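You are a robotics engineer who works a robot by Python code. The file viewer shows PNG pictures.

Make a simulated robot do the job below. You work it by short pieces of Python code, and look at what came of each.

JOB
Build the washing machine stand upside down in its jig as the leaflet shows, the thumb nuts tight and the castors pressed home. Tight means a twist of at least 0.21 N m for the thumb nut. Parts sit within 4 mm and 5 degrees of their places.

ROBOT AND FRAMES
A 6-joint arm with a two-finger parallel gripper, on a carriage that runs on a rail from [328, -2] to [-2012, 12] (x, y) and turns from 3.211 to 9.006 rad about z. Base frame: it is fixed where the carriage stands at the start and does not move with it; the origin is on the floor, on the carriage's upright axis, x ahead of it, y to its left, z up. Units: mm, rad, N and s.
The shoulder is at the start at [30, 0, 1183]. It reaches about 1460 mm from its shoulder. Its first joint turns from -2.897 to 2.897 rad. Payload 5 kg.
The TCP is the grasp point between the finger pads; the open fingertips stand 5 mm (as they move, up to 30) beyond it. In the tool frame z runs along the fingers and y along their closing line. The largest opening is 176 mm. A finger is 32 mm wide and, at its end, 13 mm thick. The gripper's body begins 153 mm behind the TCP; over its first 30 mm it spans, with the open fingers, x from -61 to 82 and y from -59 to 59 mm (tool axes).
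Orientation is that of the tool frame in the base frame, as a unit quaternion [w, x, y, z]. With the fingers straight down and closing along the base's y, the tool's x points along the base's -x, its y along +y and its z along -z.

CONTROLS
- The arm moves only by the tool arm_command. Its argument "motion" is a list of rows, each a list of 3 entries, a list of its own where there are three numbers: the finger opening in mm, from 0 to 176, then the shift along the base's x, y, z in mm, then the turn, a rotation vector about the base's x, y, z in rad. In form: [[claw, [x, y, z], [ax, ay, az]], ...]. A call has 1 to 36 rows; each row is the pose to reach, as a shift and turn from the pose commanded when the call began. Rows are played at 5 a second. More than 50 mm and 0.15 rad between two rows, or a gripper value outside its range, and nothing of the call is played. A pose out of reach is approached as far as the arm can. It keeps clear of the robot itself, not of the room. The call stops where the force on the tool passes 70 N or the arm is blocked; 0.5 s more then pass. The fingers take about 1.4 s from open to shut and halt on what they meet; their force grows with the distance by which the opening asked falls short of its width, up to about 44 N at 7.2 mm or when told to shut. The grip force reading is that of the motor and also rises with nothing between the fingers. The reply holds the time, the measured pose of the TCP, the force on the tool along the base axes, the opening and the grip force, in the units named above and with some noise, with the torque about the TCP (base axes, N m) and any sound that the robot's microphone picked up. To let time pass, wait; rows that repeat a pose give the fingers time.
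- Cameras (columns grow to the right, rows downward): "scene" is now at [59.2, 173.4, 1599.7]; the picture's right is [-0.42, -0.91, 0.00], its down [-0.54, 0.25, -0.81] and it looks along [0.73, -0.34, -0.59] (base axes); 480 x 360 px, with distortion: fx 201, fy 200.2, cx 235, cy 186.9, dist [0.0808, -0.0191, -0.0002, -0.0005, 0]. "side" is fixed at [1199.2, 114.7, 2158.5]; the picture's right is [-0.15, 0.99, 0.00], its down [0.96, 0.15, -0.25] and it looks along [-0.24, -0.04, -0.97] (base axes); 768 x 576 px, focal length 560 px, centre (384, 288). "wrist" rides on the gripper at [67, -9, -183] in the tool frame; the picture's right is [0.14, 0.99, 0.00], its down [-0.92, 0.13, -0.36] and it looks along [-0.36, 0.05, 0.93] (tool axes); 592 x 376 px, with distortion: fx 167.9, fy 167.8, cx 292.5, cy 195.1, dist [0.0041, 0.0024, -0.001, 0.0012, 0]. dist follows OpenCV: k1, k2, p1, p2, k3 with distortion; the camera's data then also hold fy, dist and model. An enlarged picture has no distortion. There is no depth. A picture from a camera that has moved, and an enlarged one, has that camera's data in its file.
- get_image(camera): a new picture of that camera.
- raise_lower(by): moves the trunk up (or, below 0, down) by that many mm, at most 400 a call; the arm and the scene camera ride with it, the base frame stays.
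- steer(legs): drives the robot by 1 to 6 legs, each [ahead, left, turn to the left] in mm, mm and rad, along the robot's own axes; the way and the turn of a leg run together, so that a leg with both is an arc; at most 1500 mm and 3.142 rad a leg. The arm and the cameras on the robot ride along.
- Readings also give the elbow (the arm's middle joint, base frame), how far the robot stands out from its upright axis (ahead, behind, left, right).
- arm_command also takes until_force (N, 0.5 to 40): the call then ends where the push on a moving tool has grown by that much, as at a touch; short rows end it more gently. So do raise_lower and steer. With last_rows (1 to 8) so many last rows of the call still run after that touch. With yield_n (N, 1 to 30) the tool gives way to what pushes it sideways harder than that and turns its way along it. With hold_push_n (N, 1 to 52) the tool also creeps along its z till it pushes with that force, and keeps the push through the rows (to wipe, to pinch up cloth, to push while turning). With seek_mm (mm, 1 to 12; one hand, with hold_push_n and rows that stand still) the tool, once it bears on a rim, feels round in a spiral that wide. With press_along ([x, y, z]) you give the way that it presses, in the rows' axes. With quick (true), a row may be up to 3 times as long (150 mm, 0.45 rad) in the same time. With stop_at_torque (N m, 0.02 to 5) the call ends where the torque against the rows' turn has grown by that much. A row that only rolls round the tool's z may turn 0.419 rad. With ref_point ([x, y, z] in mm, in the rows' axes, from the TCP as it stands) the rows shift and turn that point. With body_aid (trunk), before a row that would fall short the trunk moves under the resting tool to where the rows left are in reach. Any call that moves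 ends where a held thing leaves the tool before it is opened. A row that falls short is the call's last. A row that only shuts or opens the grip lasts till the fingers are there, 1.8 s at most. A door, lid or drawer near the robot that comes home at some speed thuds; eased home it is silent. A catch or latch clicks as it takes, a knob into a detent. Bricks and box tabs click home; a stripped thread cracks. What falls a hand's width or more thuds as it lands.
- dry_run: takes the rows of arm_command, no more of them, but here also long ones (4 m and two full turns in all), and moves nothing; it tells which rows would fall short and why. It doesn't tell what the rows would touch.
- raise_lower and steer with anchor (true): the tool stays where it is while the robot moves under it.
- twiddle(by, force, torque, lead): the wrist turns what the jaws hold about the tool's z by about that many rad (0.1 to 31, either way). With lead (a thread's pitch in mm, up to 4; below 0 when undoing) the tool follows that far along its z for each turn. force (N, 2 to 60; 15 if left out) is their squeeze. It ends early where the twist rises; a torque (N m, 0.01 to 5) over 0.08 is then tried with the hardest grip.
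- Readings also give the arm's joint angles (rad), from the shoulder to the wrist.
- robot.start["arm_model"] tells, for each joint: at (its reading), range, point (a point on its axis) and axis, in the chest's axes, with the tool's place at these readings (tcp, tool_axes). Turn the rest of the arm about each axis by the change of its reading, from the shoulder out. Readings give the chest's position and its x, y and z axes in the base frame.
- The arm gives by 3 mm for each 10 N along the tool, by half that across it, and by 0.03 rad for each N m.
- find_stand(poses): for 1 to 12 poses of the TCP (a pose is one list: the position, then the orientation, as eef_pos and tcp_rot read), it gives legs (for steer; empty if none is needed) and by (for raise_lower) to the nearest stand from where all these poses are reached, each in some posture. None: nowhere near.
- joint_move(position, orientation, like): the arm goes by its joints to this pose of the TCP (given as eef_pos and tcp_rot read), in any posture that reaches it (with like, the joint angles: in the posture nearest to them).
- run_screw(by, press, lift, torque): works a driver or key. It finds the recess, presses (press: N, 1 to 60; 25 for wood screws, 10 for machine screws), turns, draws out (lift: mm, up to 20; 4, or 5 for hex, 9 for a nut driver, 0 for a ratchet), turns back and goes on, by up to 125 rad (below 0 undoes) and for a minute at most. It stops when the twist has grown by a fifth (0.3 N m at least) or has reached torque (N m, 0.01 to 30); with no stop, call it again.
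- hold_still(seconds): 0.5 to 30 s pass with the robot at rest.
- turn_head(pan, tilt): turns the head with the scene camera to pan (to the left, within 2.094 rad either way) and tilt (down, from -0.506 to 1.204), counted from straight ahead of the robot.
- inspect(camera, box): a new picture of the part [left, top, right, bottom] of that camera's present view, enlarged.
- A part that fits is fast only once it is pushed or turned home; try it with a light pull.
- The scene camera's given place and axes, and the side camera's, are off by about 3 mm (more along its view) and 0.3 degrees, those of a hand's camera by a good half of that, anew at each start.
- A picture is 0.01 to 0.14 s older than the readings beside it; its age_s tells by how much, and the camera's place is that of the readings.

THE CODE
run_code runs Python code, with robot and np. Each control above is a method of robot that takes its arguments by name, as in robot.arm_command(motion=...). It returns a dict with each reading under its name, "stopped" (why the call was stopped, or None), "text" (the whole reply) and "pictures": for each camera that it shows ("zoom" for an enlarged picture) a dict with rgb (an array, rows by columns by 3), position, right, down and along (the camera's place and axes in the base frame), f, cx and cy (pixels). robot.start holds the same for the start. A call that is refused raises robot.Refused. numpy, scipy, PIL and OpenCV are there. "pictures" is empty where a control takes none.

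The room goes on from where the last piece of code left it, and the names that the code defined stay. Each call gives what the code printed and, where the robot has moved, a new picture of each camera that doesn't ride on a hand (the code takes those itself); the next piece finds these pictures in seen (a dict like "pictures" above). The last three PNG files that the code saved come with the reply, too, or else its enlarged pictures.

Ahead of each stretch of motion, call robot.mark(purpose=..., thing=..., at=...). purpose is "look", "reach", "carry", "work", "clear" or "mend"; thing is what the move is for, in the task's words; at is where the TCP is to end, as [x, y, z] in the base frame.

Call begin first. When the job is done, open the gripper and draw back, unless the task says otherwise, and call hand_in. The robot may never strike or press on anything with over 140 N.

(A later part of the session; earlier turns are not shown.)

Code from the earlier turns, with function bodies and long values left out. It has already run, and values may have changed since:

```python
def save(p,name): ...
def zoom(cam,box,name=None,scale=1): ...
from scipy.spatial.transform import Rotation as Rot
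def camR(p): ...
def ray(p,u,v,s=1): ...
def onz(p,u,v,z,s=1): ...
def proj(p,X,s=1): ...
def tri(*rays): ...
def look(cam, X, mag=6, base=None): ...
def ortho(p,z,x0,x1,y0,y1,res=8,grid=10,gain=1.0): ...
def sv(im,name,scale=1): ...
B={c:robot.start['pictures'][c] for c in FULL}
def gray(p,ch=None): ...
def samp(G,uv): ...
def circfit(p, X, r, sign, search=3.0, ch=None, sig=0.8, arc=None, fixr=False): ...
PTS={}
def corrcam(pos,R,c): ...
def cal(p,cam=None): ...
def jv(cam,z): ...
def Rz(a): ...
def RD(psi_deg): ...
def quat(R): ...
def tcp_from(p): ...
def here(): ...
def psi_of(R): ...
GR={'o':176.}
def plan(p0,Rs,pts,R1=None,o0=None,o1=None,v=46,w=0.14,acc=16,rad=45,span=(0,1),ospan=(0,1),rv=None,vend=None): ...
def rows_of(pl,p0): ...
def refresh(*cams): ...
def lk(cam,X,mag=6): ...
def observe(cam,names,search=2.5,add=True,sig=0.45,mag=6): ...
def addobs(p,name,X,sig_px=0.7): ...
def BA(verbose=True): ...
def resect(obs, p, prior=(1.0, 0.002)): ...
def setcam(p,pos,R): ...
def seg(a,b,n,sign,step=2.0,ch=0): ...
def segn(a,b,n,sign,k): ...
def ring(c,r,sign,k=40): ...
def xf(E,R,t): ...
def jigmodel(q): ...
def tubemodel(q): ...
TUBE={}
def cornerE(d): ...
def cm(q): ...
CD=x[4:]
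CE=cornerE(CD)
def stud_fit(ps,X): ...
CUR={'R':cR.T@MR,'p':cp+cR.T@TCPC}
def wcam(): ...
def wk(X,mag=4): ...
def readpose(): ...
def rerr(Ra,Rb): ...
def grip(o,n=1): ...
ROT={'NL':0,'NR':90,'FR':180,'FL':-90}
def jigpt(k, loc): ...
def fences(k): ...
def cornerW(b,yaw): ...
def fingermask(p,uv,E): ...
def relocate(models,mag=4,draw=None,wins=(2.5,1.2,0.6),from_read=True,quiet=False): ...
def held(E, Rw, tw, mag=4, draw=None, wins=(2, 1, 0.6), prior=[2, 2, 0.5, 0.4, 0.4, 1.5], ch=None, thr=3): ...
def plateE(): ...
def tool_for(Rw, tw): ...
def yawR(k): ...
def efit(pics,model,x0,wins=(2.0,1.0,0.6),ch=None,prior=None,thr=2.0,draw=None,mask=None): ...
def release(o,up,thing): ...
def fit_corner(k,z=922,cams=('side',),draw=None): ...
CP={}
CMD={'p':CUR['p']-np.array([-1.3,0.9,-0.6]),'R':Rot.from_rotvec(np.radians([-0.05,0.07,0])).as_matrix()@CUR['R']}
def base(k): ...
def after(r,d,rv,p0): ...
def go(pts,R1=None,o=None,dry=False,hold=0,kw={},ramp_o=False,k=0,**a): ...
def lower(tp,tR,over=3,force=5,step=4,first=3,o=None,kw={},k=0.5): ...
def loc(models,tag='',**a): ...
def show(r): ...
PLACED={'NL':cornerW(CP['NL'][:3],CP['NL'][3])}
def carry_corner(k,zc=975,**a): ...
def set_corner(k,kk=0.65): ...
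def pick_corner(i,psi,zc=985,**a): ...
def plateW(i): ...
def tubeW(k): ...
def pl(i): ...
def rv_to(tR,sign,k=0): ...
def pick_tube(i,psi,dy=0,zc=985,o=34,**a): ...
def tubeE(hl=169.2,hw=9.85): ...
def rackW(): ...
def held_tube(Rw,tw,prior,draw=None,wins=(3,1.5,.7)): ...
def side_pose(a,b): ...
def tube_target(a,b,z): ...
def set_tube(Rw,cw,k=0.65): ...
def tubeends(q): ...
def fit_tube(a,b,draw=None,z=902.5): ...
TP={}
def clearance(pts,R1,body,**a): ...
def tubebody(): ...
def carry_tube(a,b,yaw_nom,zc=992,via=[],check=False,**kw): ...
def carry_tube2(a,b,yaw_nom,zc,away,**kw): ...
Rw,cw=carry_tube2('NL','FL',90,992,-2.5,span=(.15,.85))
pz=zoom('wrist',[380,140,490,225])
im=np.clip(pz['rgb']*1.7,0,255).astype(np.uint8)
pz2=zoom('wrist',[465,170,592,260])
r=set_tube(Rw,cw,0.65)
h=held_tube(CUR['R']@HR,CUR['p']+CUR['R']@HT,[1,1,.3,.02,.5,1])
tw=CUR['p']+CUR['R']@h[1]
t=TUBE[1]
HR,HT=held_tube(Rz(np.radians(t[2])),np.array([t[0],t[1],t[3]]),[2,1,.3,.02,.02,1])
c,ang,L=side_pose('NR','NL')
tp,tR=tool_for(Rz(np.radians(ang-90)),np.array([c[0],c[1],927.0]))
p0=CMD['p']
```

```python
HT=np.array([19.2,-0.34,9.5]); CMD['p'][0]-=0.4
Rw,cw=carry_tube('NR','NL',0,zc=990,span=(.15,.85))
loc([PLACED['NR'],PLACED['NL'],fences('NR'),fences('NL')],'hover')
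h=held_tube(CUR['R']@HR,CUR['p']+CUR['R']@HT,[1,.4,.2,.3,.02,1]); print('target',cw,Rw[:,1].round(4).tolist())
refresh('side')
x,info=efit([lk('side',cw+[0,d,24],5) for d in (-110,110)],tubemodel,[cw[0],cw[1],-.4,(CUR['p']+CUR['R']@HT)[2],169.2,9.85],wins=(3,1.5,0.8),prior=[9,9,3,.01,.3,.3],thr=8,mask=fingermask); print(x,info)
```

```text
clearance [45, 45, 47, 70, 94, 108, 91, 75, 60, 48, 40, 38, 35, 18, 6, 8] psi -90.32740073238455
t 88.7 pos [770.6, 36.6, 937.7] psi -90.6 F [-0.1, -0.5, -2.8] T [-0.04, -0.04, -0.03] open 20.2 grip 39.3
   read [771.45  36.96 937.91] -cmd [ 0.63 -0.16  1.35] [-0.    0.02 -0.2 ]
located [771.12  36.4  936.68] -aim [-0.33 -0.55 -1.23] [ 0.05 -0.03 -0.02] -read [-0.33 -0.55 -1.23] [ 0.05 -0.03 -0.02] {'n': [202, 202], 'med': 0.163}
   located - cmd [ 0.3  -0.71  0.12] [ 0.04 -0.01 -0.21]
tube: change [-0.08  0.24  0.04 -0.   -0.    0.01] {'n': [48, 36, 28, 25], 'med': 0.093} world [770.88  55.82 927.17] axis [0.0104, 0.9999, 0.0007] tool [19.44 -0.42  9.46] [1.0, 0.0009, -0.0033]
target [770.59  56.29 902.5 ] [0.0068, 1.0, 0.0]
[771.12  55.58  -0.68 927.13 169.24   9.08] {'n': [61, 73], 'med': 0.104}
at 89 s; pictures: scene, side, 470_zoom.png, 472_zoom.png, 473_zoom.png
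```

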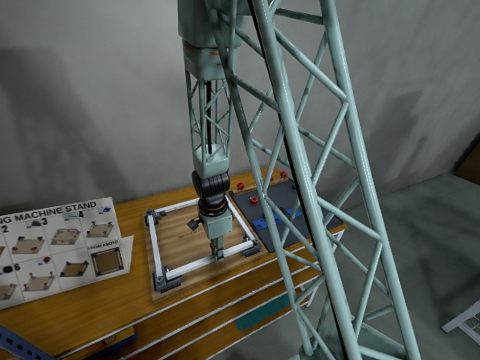

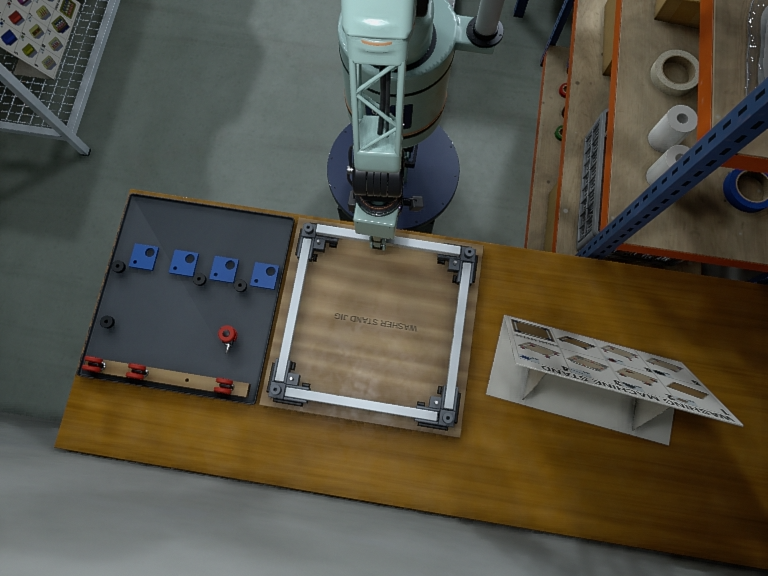

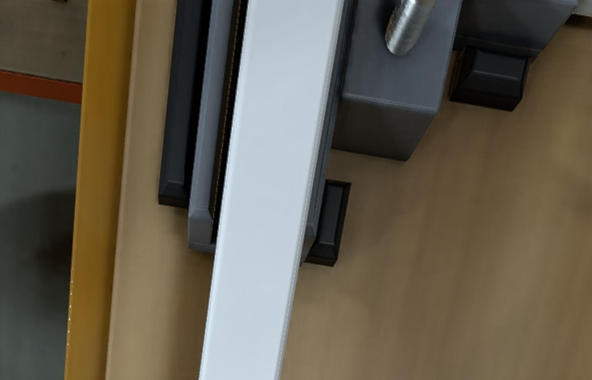

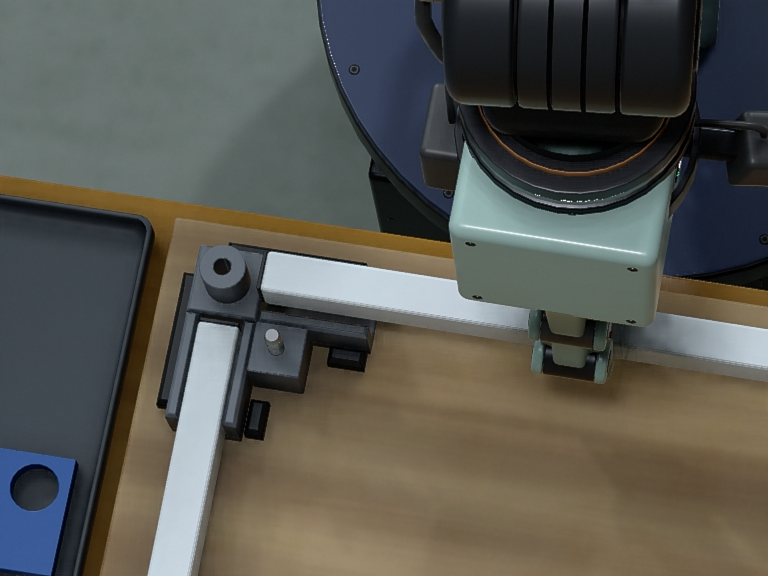

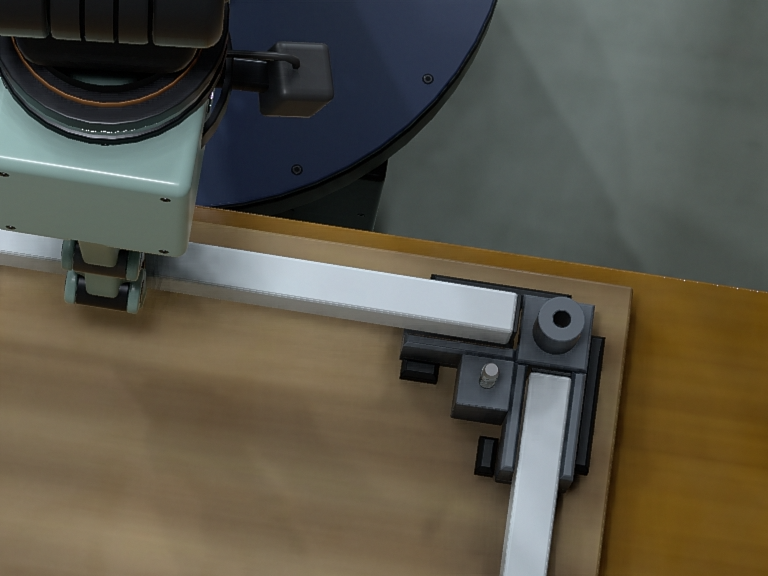

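```python
HR,HT=h[0],(HT+h[1])/2
r=set_tube(Rw,cw,0.5)
loc([PLACED['NR'],PLACED['NL'],fences('NR'),fences('NL')],'down')
if r['stopped']: CMD['p'][2]=CUR['p'][2]
h=held_tube(CUR['R']@HR,CUR['p']+CUR['R']@HT,[1,.4,.2,.3,.02,1]); tw=CUR['p']+CUR['R']@h[1]; print('off',tw-cw)
refresh()
def plateE2(d):
    a0,a1,rb,rs,s=d
    E=[ring([0,0,0],rb,1,48),ring([s,-s,0],rs,1,28),
       segn([a0,-a0-3,0],[a0,-a1+3,0],[-1,0,0],-1,16),segn([a1,-a0-3,0],[a1,-a1+3,0],[1,0,0],-1,16),
       segn([a0+3,-a0,0],[a1-3,-a0,0],[0,1,0],-1,16),segn([a0+3,-a1,0],[a1-3,-a1,0],[0,-1,0],-1,16)]
    return np.vstack(E)
BLUE=[-0.6,0,1]
PLT={}
for i in (4,3,2,1):
    b=PTS['pb%d'%i]; ps=[lk('side',b+[15,-15,0])]
    x,info=efit(ps,lambda q:xf(plateE2(q[3:]),Rz(np.radians(q[2])),[q[0],q[1],865]),[b[0],b[1],-.4,-16.5,45,11.55,4.7,29.05],wins=(2,1,.5),ch=BLUE,thr=3,draw=['a.png'] if i==4 else None); print(i,x,info); PLT[i]=x
```

```text
t 90.6 pos [770.2, 36.4, 913.0] psi -90.2 F [0.3, 0.3, -1.4] T [-0.01, -0.03, 0.04] open 20.2 grip 39.6
   | stopped in row 7: the force on the tool changed by as much as was asked; the commanded pose now lies on the row's line, as far along as the tool got
   read [771.16  36.76 912.72] -cmd [ 0.45 -0.59  4.73] [ 0.1  -0.    0.01]
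   - expected [ 0.3  -0.23  0.67]
located [770.76  36.11 911.79] -aim [-0.4  -0.66 -0.93] [ 0.02  0.02 -0.03] -read [-0.4  -0.66 -0.93] [ 0.02  0.02 -0.03] {'n': [152, 150], 'med': 0.158}
   located - cmd [ 0.04 -1.25 -0.93] [ 0.12  0.02 -0.02]
tube: change [ 0.05  0.05  0.18  0.07 -0.   -0.02] {'n': [49, 38, 33, 25], 'med': 0.096} world [770.5   55.46 902.45] axis [0.0056, 1.0, 0.003] tool [19.37 -0.33  9.3 ] [1.0, 0.0013, -0.0046]
off [-0.09 -0.82 -0.05]
4 [     873.78     -214.34       -0.44 29469315.84 25062923.16       11.68        4.82       28.99] {'n': [76], 'med': 0.053}
3 [ 8.73e+02 -3.14e+02 -4.73e-01  2.29e+08 -6.83e+07  1.17e+01  4.82e+00  2.90e+01] {'n': [76], 'med': 0.05}
2 [     872.35     -414.35       -0.45       -3.04 38699243.06       11.68        4.81       29.01] {'n': [78], 'med': 0.05}
1 [ 871.64 -514.29   -0.46  -16.9    41.92   11.67    4.83   29.04] {'n': [140], 'med': 0.061}
at 91 s; pictures: scene, side, a.png
```

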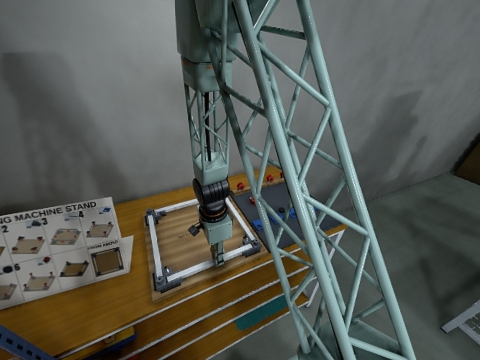

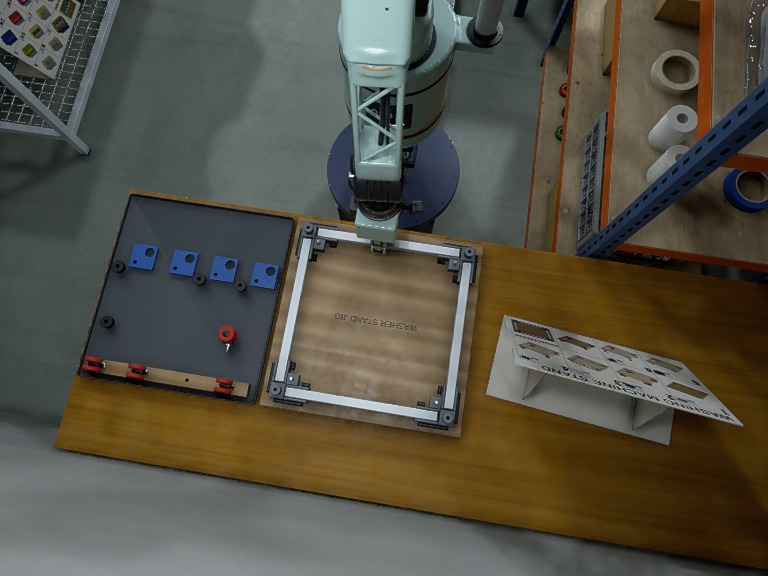

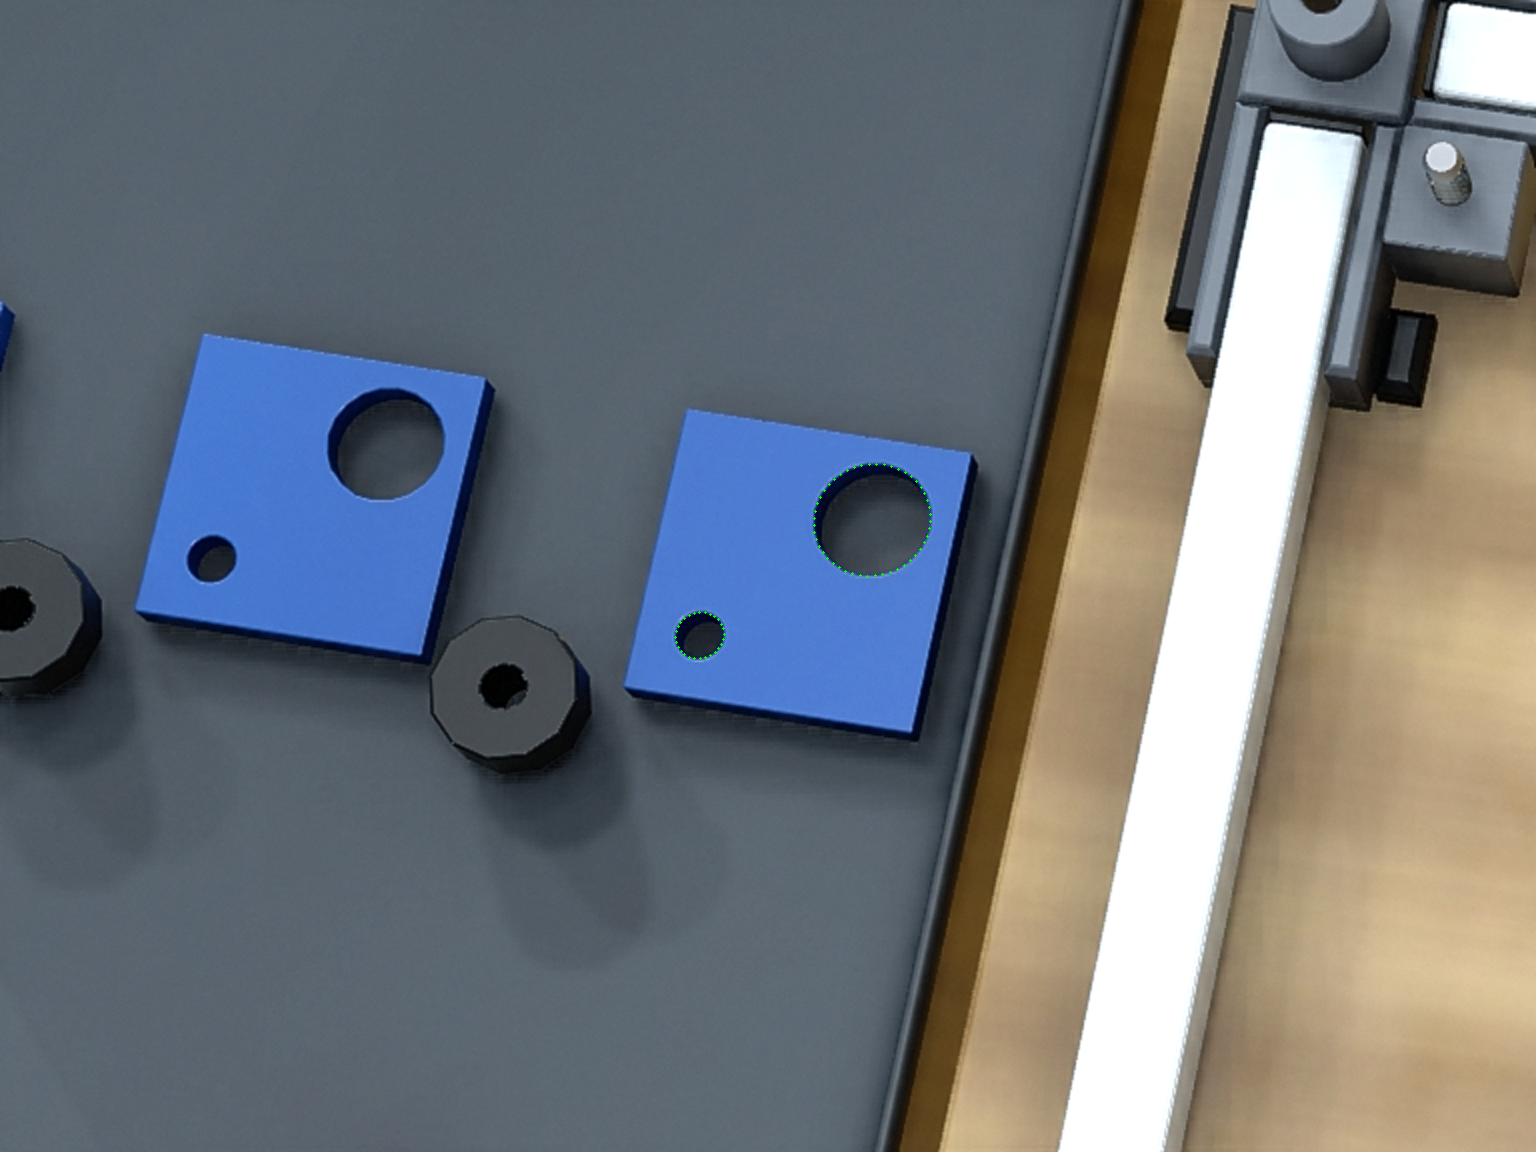

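```python
PD=[-16.9,41.9,11.68,4.82,29.02]; PE=plateE2(PD)
def plateWd(i): return xf(PE,Rz(np.radians(-0.44)),[PLT[i][0],PLT[i][1],865])
def pl(i):
    e=plateWd(i); e[:,9]=0; return e
def nutW(nm): return ring(PTS[nm],4.5,1,24)
def plate_c(i): return np.array([PLT[i][0],PLT[i][1],865])+Rz(-.0077)@[12.5,-12.5,0]
release(36,50,'tube')
c=plate_c(4); p0=CMD['p']
robot.mark(purpose='reach',thing='clamp plate',at=[round(c[0]),round(c[1]),885])
go([[p0[0],p0[1],985],[c[0],c[1],975],[c[0],c[1],903]],RD(-90.44),o=72,ramp_o=True,ospan=(.15,.7))
refresh()
TP['N']=fit_tube('NR','NL')
loc([pl(4),pl(3),pl(2),nutW('nut4')],'hover',draw=['a.png'])
pS=lk('scene',c+[0,0,10]); sv(pS['rgb'],'b.png',2.5)
pW=wk(CUR['p']+[0,0,-25],4); sv(np.clip(pW['rgb']*1.3,0,255).astype(np.uint8),'c.png',2)
```

```text
t 91.3 pos [770.2, 36.5, 912.9] psi -90.2 F [0.3, 0.8, -0.5] T [0.05, 0.02, -0.03] open 36.4 grip 0.4
   | mean force: [-0.07, 0.09, -0.13]
t 94.1 pos [885.4, -226.7, 904.2] psi -90.6 F [-0.5, -0.1, 0.4] T [-0.02, 0.0, 0.0] open 71.9 grip 0.1
   read [ 886.57 -225.53  904.78] -cmd [0.38 1.41 1.78] [ 0.23 -0.13 -0.15]
tube NR NL [771.17  56.09  -0.19 902.5  169.17   9.88] off (across,along) [ 0.58 -0.19] {'n': [100, 102], 'med': 0.139}
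located [ 885.58 -225.8   904.04] -aim [-0.99 -0.28 -0.75] [-0.06  0.04 -0.01] -read [-0.99 -0.28 -0.75] [-0.06  0.04 -0.01] {'n': [183, 279, 197, 252], 'med': 0.081}
   located - cmd [-0.6   1.13  1.04] [ 0.16 -0.09 -0.17]
at 94 s; pictures: scene, side, a.png, b.png, c.png
```

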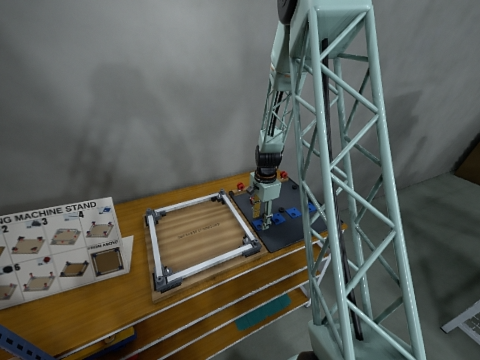

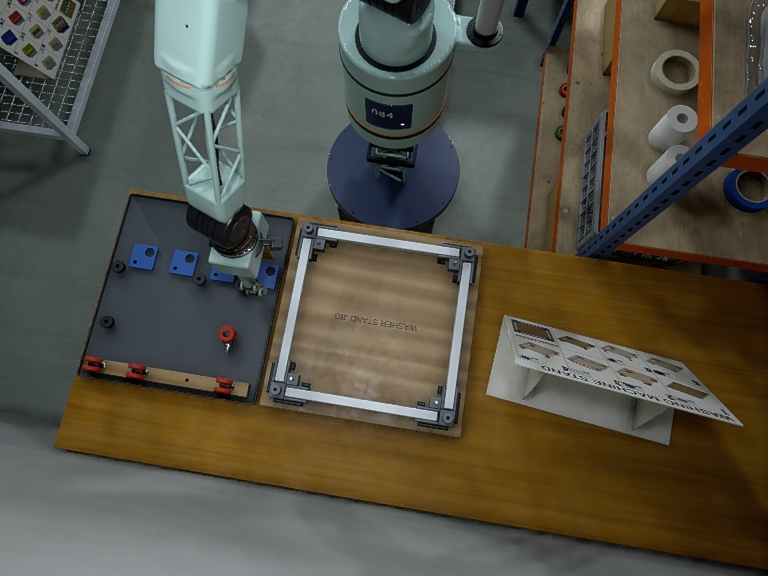

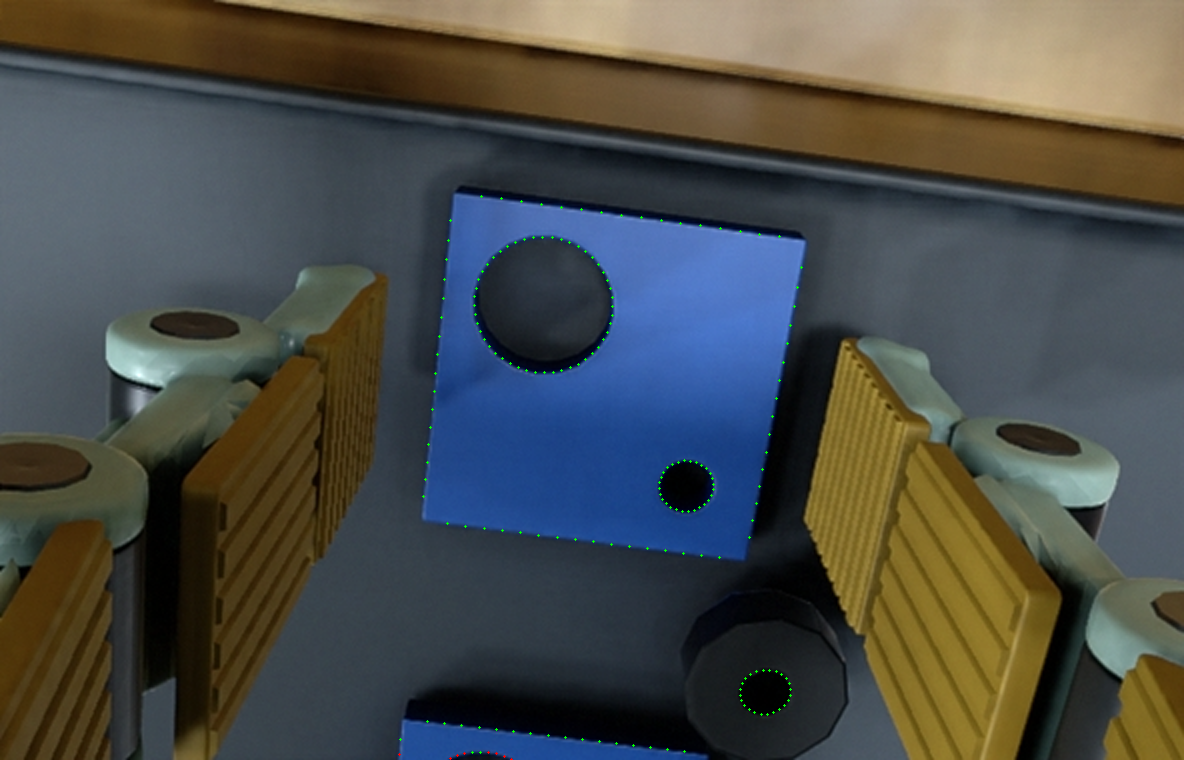

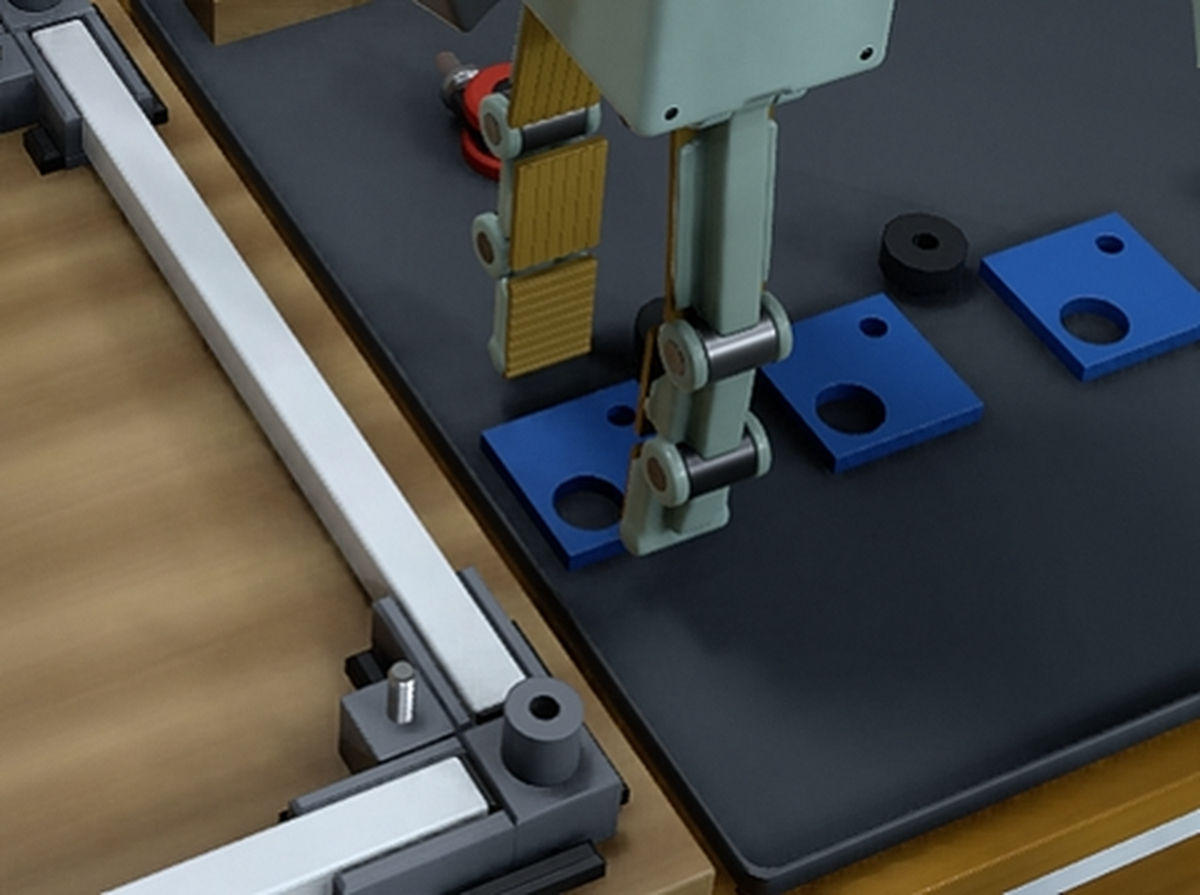

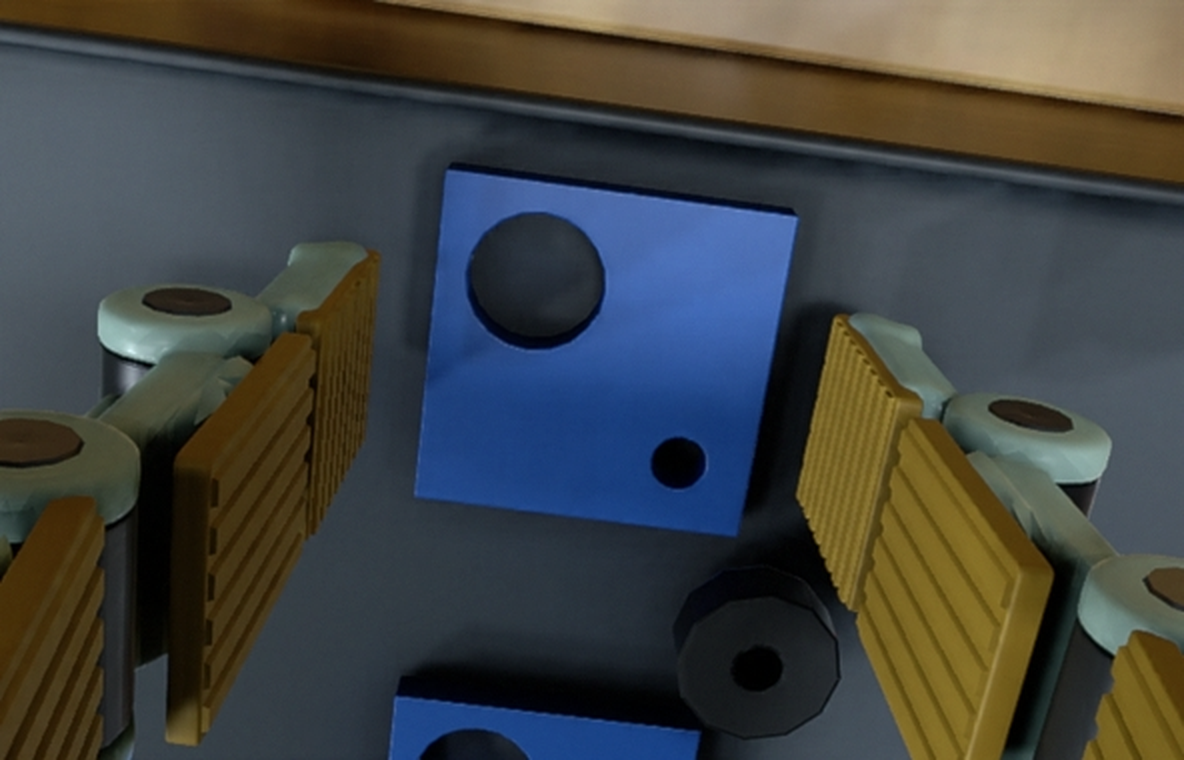

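```python
for a,b in [((832,317),(505,377)),((797,496),(592,350))]:
    X,e=tri(ray(pW,*a,2),ray(pS,*b,2.5)); print(X,e,'tool',CUR['R'].T@(X-CUR['p']))
X,e=tri(ray(pW,446,169,2),ray(pS,570,555,2.5)); print('plate corner top',X,e)
def z_on_vertical(p,u,v,s,xy):
    o,d=ray(p,u,v,s); t=((np.array(xy)-o[:2])@d[:2])/(d[:2]@d[:2]); return (o+t*d)[2]
print('thickness from scene',z_on_vertical(pS,570,555,2.5,X[:2])-z_on_vertical(pS,569,571,2.5,X[:2]))
c3=np.array([PLT[3][0],PLT[3][1],865])+[-17,17,0]
pW3=wk(c3,6); sv(np.clip(pW3['rgb']*2.0,0,255).astype(np.uint8),'a.png',2); print(proj(pW3,[c3,c3-[0,0,6],c3-[0,0,7],c3-[0,0,8]],2))
pS3=lk('scene',c3,12); sv(np.clip(pS3['rgb']*1.8,0,255).astype(np.uint8),'b.png',2.5); print(proj(pS3,[c3,c3-[0,0,6],c3-[0,0,7],c3-[0,0,8]],2.5))
```

```text
[ 921.46 -209.8   880.02] [0.5, 0.5] tool [16.31 35.67 24.12]
[ 921.68 -242.31  878.35] [0.3, 0.3] tool [-16.2   36.23  25.69]
plate corner top [ 857.13 -197.52  865.24] [0.1, 0.1]
thickness from scene 7.49400584926002
[[592.99 377.83]
 [599.25 353.32]
 [600.27 349.34]
 [601.28 345.38]]
[[591.73 407.94]
 [587.34 433.2 ]
 [586.62 437.39]
 [585.89 441.58]]
at 94 s; pictures: a.png, b.png
```

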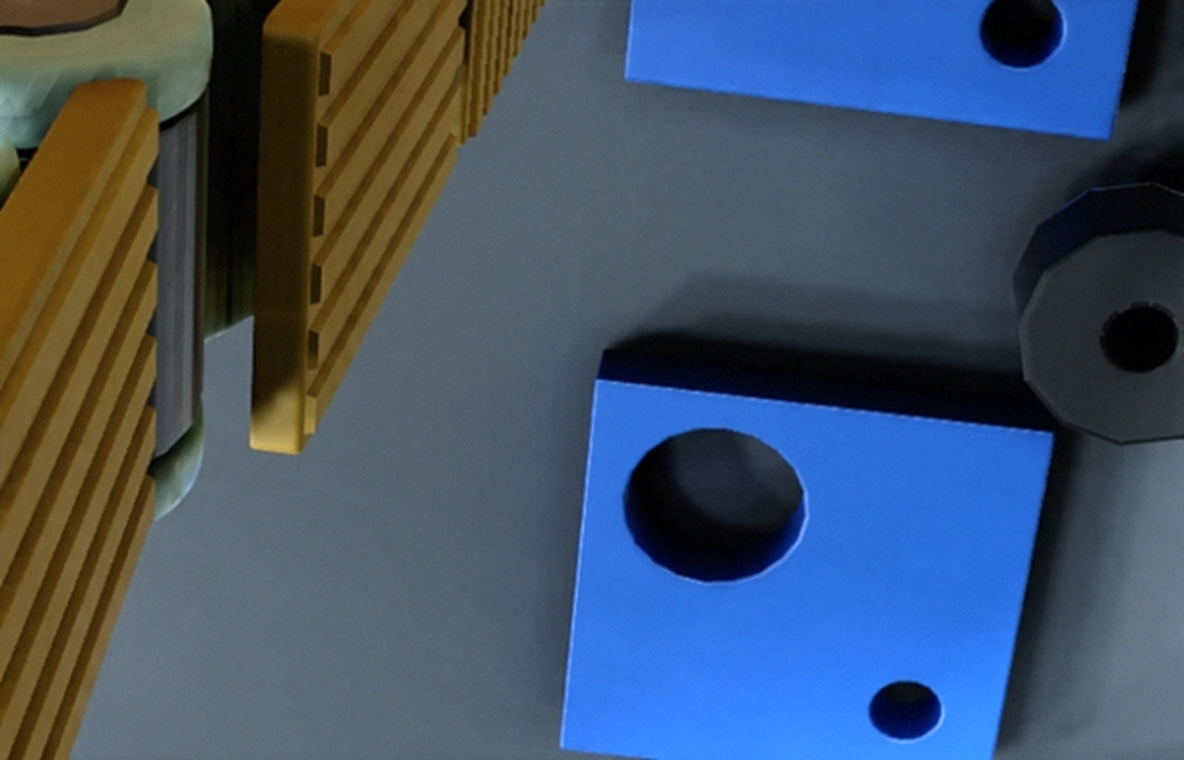

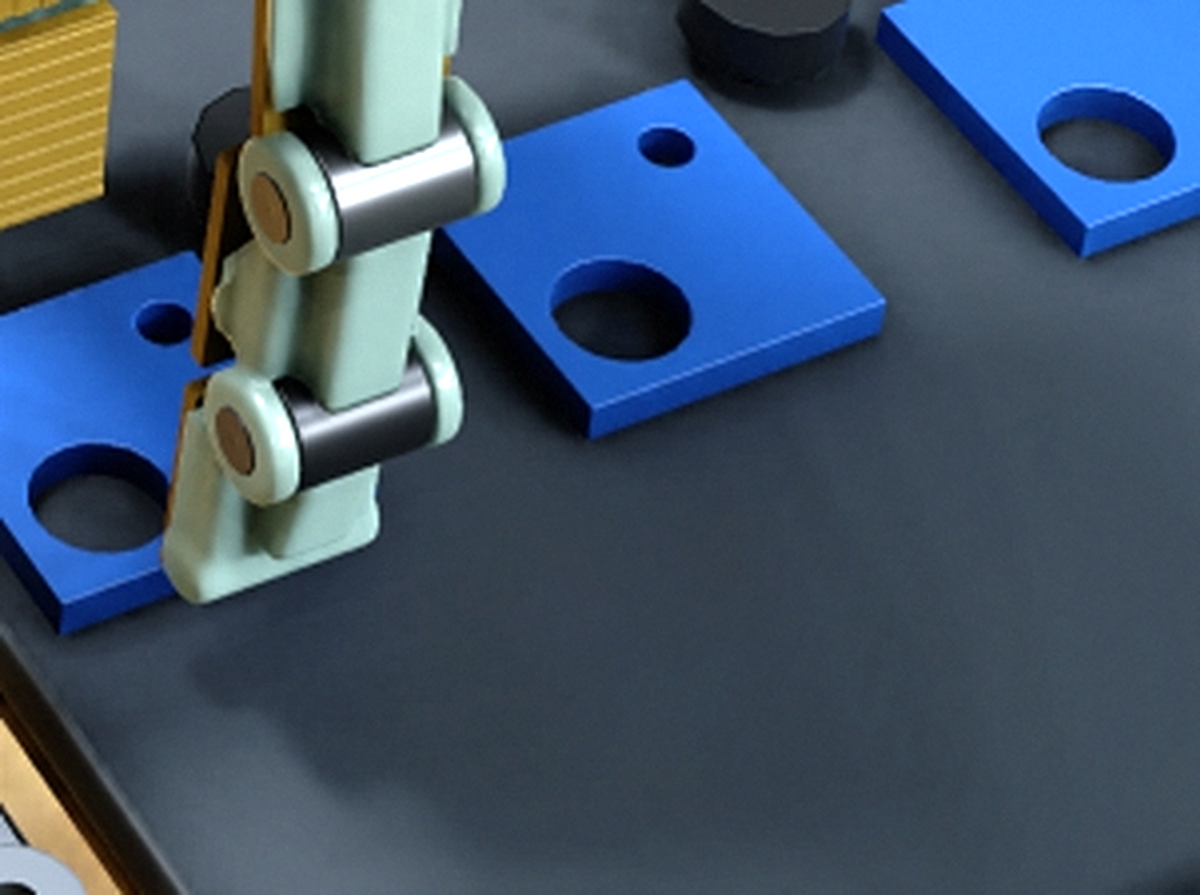

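```python
def down_to(tp,tR,k=0.5,force=6,o=None):
    p0,Rs=base(k); d=np.array(tp,float)-p0; rv=Rot.from_matrix(tR@Rs.T).as_rotvec(); o=GR['o'] if o is None else o
    n=max(2,int(np.ceil(abs(d[2])/5))); rows=[[o,[float(d[0]),float(d[1]),float(d[2]*(i+1)/n)],rv.tolist()] for i in range(n)]
    r=robot.arm_command(motion=rows,until_force=force); show(r); GR['o']=o; after(r,d,rv,p0)
    if r['stopped']: CMD['p'][2]=CUR['p'][2]
    return r
def held_plate(Rw,tw,prior,draw=None,wins=(2.5,1.2,.5)):
    return held(PE,Rw,tw,prior=prior,ch=BLUE,draw=draw,wins=wins,thr=3)
r=down_to([c[0],c[1],885.1],RD(-90.44))
r=grip(50)
loc([pl(3),pl(2),nutW('nut4'),nutW('nut3')],'pick')
HR,HT=held_plate(Rz(-.0077),np.array([PLT[4][0],PLT[4][1],865]),[2,2,.3,.1,.1,1.5],draw=['a.png'])
refresh('scene'); sv(lk('scene',c+[0,0,10],8)['rgb'],'b.png',2)
```

```text
t 95.3 pos [887.2, -228.7, 884.6] psi -90.6 F [-0.2, 0.8, 0.2] T [-0.01, -0.01, -0.01] open 72.4 grip 0.0
   read [ 888.53 -227.43  885.62] -cmd [2.05 0.07 1.04] [ 0.15 -0.17 -0.28]
t 96.7 pos [887.0, -228.7, 884.8] psi -90.6 F [-0.4, -0.6, -0.3] T [0.01, -0.01, -0.02] open 58.9 grip 42.1
   | mean force: [-0.14, 0.27, 0.19]
located [ 886.87 -227.54  885.1 ] -aim [-1.67 -0.11 -0.52] [-0.07  0.01  0.03] -read [-1.67 -0.11 -0.52] [-0.07  0.01  0.03] {'n': [253, 161, 164, 216], 'med': 0.084}
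   located - cmd [ 0.38 -0.04  0.52] [ 0.08 -0.15 -0.24]
held: change [ 0.46 -0.07 -0.03 -0.01  0.01 -0.44] {'n': [130], 'med': 0.05} world [ 874.24 -214.41  864.97] yaw -0.88 tool [ 13.   -12.8   20.11]
at 97 s; pictures: scene, side, a.png, b.png
```

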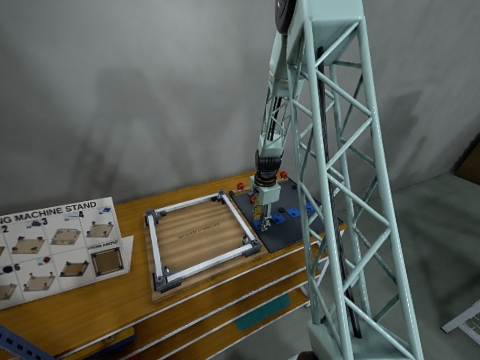

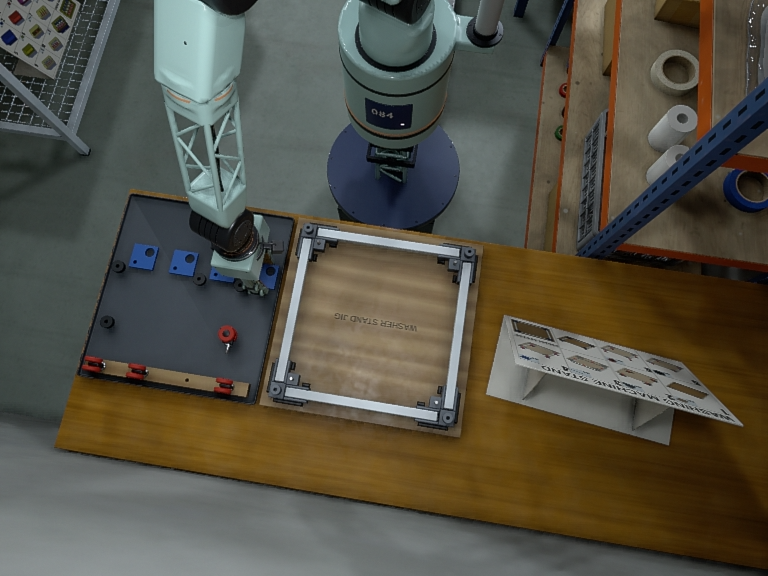

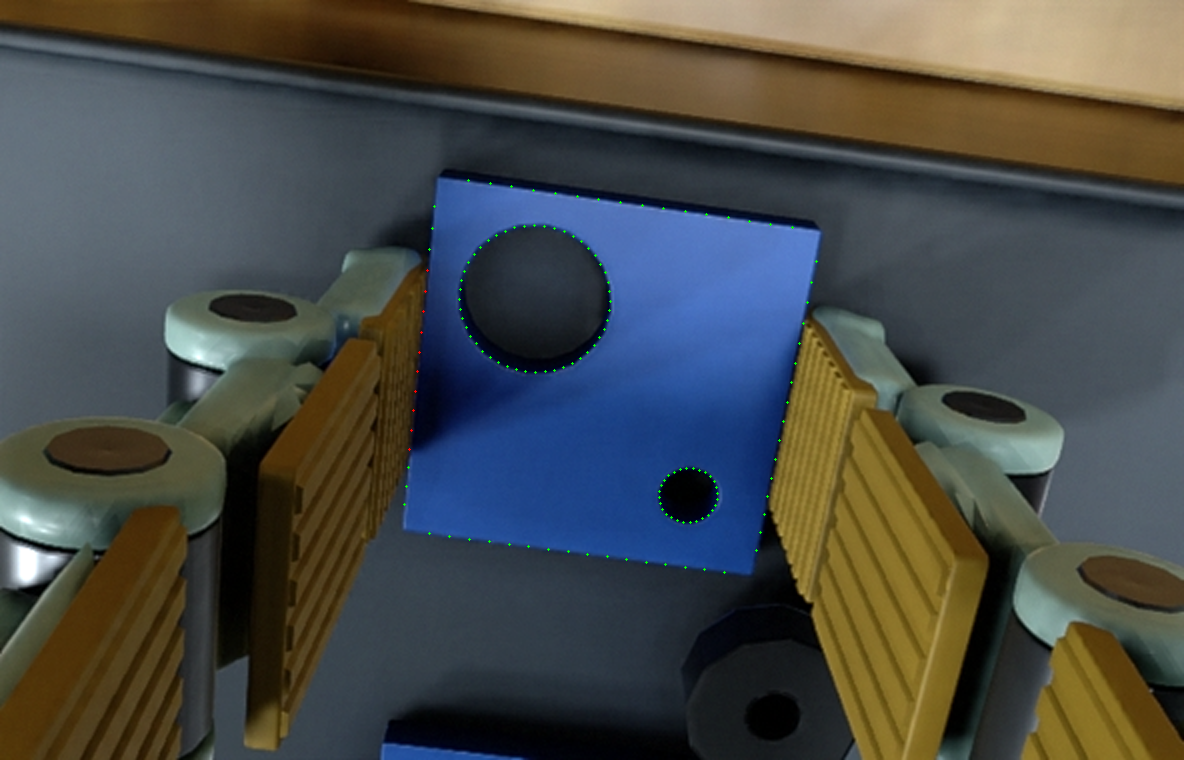

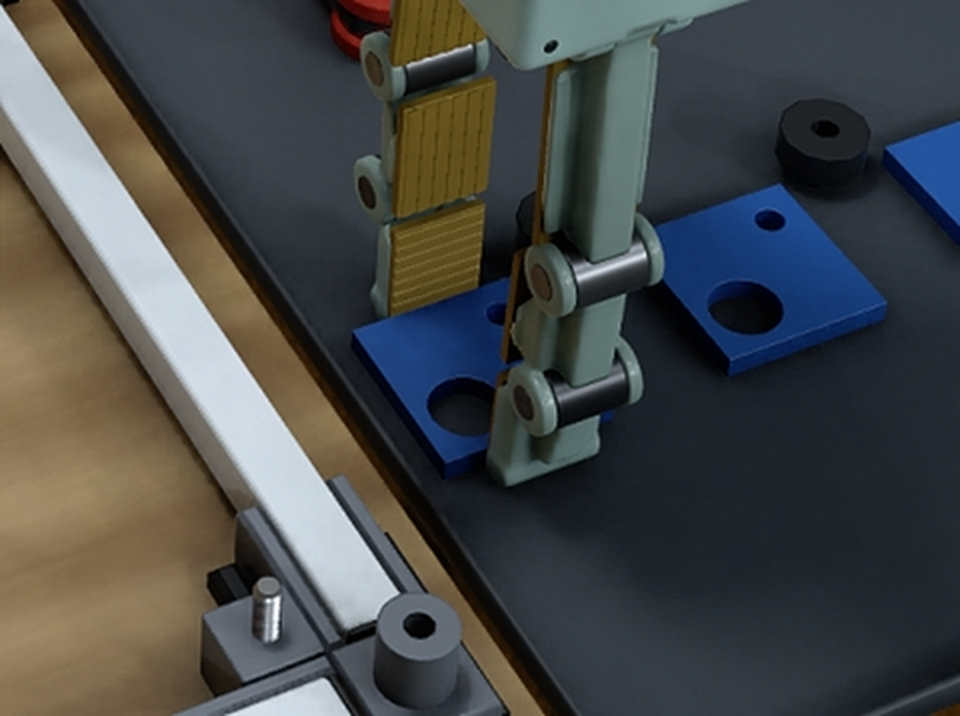

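```python
CEs=np.vstack([CE[:60],ring([29.05,-29.05,-1.3],3.0,-1,24),CE[60:]])
CEk=np.vstack([ring([0,0,0],CD[6],-1,48),ring([0,0,0],CD[7],1,40),ring([29.05,-29.05,-1.3],3.0,-1,40)])
def refit_corner(k,draw=None,E=None):
    E=CEk if E is None else E
    g=CP[k]; ps=[lk('side',jigpt(k,[15,-15,920]))]
    x,info=efit(ps,lambda q:xf(E,Rz(np.radians(q[3])),q[:3]),[g[0],g[1],923,g[3]],wins=(1.5,.8,.5),prior=[3,3,.01,2],thr=3,draw=draw,mask=fingermask)
    print(k,x,'moved',x-g,'off',x[:2]-jigpt(k,[0,0,0])[:2],info); CP[k]=x; PLACED[k]=cornerW(x[:3],x[3]); return x
refresh('side')
for k in ROT: refit_corner(k)
def plate_pose(k,zb): return Rz(np.radians(CP[k][3])),np.array([CP[k][0],CP[k][1],zb+7.0])
def carry_plate(k,zc=990,**a):
    tp,tR=tool_for(*plate_pose(k,926.5)); p0=CMD['p']
    robot.mark(purpose='carry',thing='clamp plate',at=(tp-[0,0,23]).round().tolist())
    go([[p0[0],p0[1],zc],[tp[0],tp[1],zc],tp],tR,**a)
def rel_plate(k,others,draw=None):
    # the plate's holes against the boss and stud, from one hand camera picture
    global HR,HT
    loc(others,'hover')
    HR,HT=held_plate(CUR['R']@HR,CUR['p']+CUR['R']@HT,[1,1,.3,.3,.3,1])
    g=CP[k]; p=wk(g[:3]+Rz(np.radians(g[3]))@[12,-12,0],6)
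    xb,info=efit([p],lambda q:ring([q[0],q[1],923],CD[7],1,40),g[:2],wins=(1.5,.7,.4),thr=1,draw=draw)
    tw=CUR['p']+CUR['R']@HT; Rw=CUR['R']@HR; bot=tw-Rw@[0,0,7]
    print('boss seen at',xb,'map',g[:2],info,' plate hole bottom - boss',bot-[xb[0],xb[1],923],'yaw diff %.2f'%((np.degrees(np.arctan2(Rw[1,0],Rw[0,0]))-g[3]+180)%360-180))
    return xb
CMD['p']+=np.array([0.3,-0.3,0])
carry_plate('NL',span=(.2,.8))
xb=rel_plate('NL',[fences('NL'),PLACED['NL'][60:],PLACED['NR'],PLACED['FL']],draw=['a.png'])
```

```text
NL [771.71 247.05 923.    -0.26] moved [-0.18  0.2  -0.04  0.25] off [-0.32  0.65] {'n': [121], 'med': 0.06}
NR [ 770.06 -134.17  923.     89.68] moved [ 0.77  0.11  0.   -0.09] off [ 0.67 -0.59] {'n': [118], 'med': 0.092}
FR [1149.94 -135.77  923.    179.51] moved [-0.04  0.47 -0.   -0.36] off [0.55 0.45] {'n': [111], 'med': 0.072}
FL [1152.69  244.2   923.    -90.49] moved [ 0.07  0.45 -0.    0.05] off [0.67 0.44] {'n': [122], 'med': 0.063}
t 100.4 pos [783.8, 234.0, 956.8] psi -90.2 F [-0.2, -0.5, 0.0] T [-0.01, -0.04, -0.03] open 58.9 grip 43.6
   read [785.28 234.3  957.17] -cmd [0.81 0.25 3.53] [ 0.08 -0.06 -0.12]
located [785.37 234.8  956.24] -aim [ 0.09  0.49 -0.93] [-0.    0.13 -0.03] -read [ 0.09  0.49 -0.93] [-0.    0.13 -0.03] {'n': [76, 64, 111], 'med': 0.167}
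   located - cmd [0.9  0.74 2.6 ] [ 0.08  0.07 -0.15]
held: change [-0.11 -0.07 -0.04  0.01  0.04  0.15] {'n': [117], 'med': 0.053} world [772.51 247.79 936.1 ] yaw -0.26 tool [ 12.93 -12.91  20.15]
boss seen at [772.24 247.02] map [771.71 247.05] {'n': [22], 'med': 0.102}  plate hole bottom - boss [0.25 0.78 6.1 ] yaw diff -0.00
at 100 s; pictures: scene, side, a.png
```

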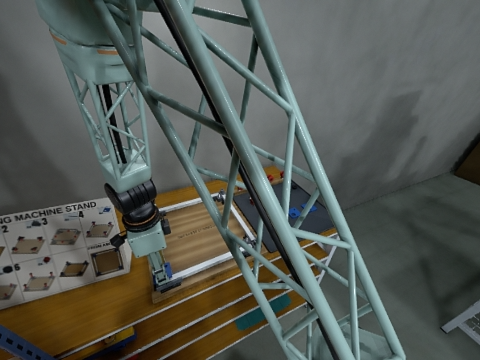

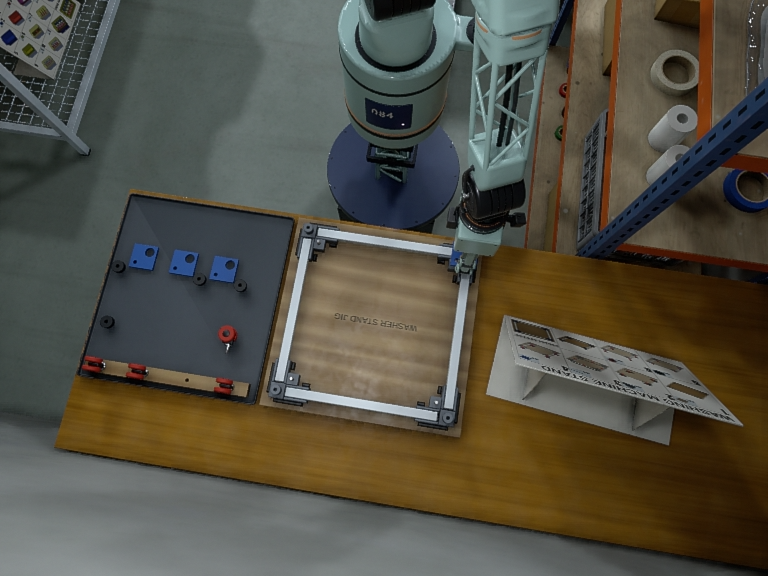

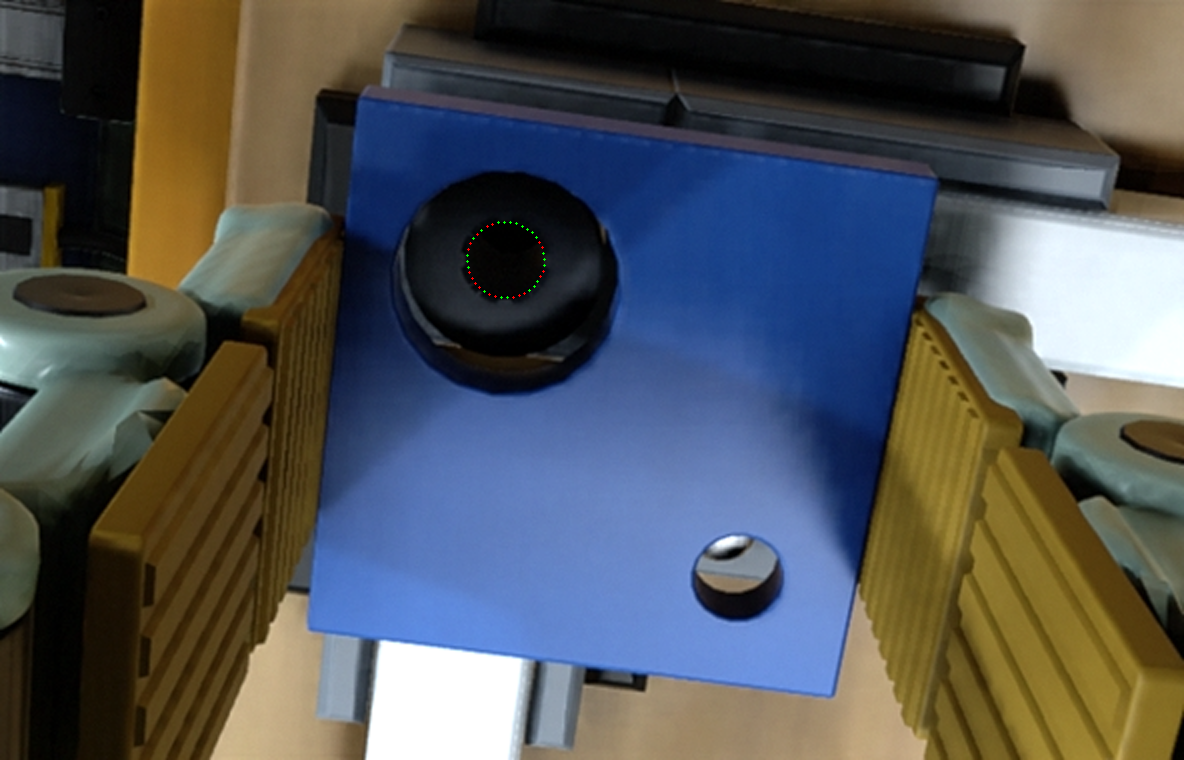

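```python
tp,tR=tool_for(*plate_pose('NL',924.7))
r=down_to(tp+[0.15,0,0],tR,k=0.9,force=4)
xb=rel_plate('NL',[fences('NL'),PLACED['NL'][60:],PLACED['NR'],PLACED['FL']],draw=['a.png'])
```

```text
t 101.3 pos [783.4, 232.8, 950.9] psi -90.1 F [-0.4, 0.1, -0.6] T [0.01, -0.02, -0.03] open 58.9 grip 43.0
   read [784.03 233.39 951.3 ] -cmd [ 0.16 -0.04  1.76] [ 0.1   0.05 -0.16]
located [784.   234.06 950.47] -aim [-0.03  0.67 -0.84] [-0.02  0.12  0.03] -read [-0.03  0.67 -0.84] [-0.02  0.12  0.03] {'n': [70, 77, 136], 'med': 0.176}
   located - cmd [0.13 0.63 0.92] [ 0.08  0.17 -0.13]
held: change [ 0.07  0.03  0.02 -0.    0.02 -0.09] {'n': [115], 'med': 0.07} world [771.21 247.05 930.33] yaw -0.34 tool [ 12.96 -12.84  20.13]
boss seen at [772.14 247.04] map [771.71 247.05] {'n': [26], 'med': 0.038}  plate hole bottom - boss [-0.94  0.01  0.33] yaw diff -0.09
at 101 s; pictures: scene, side, a.png
```

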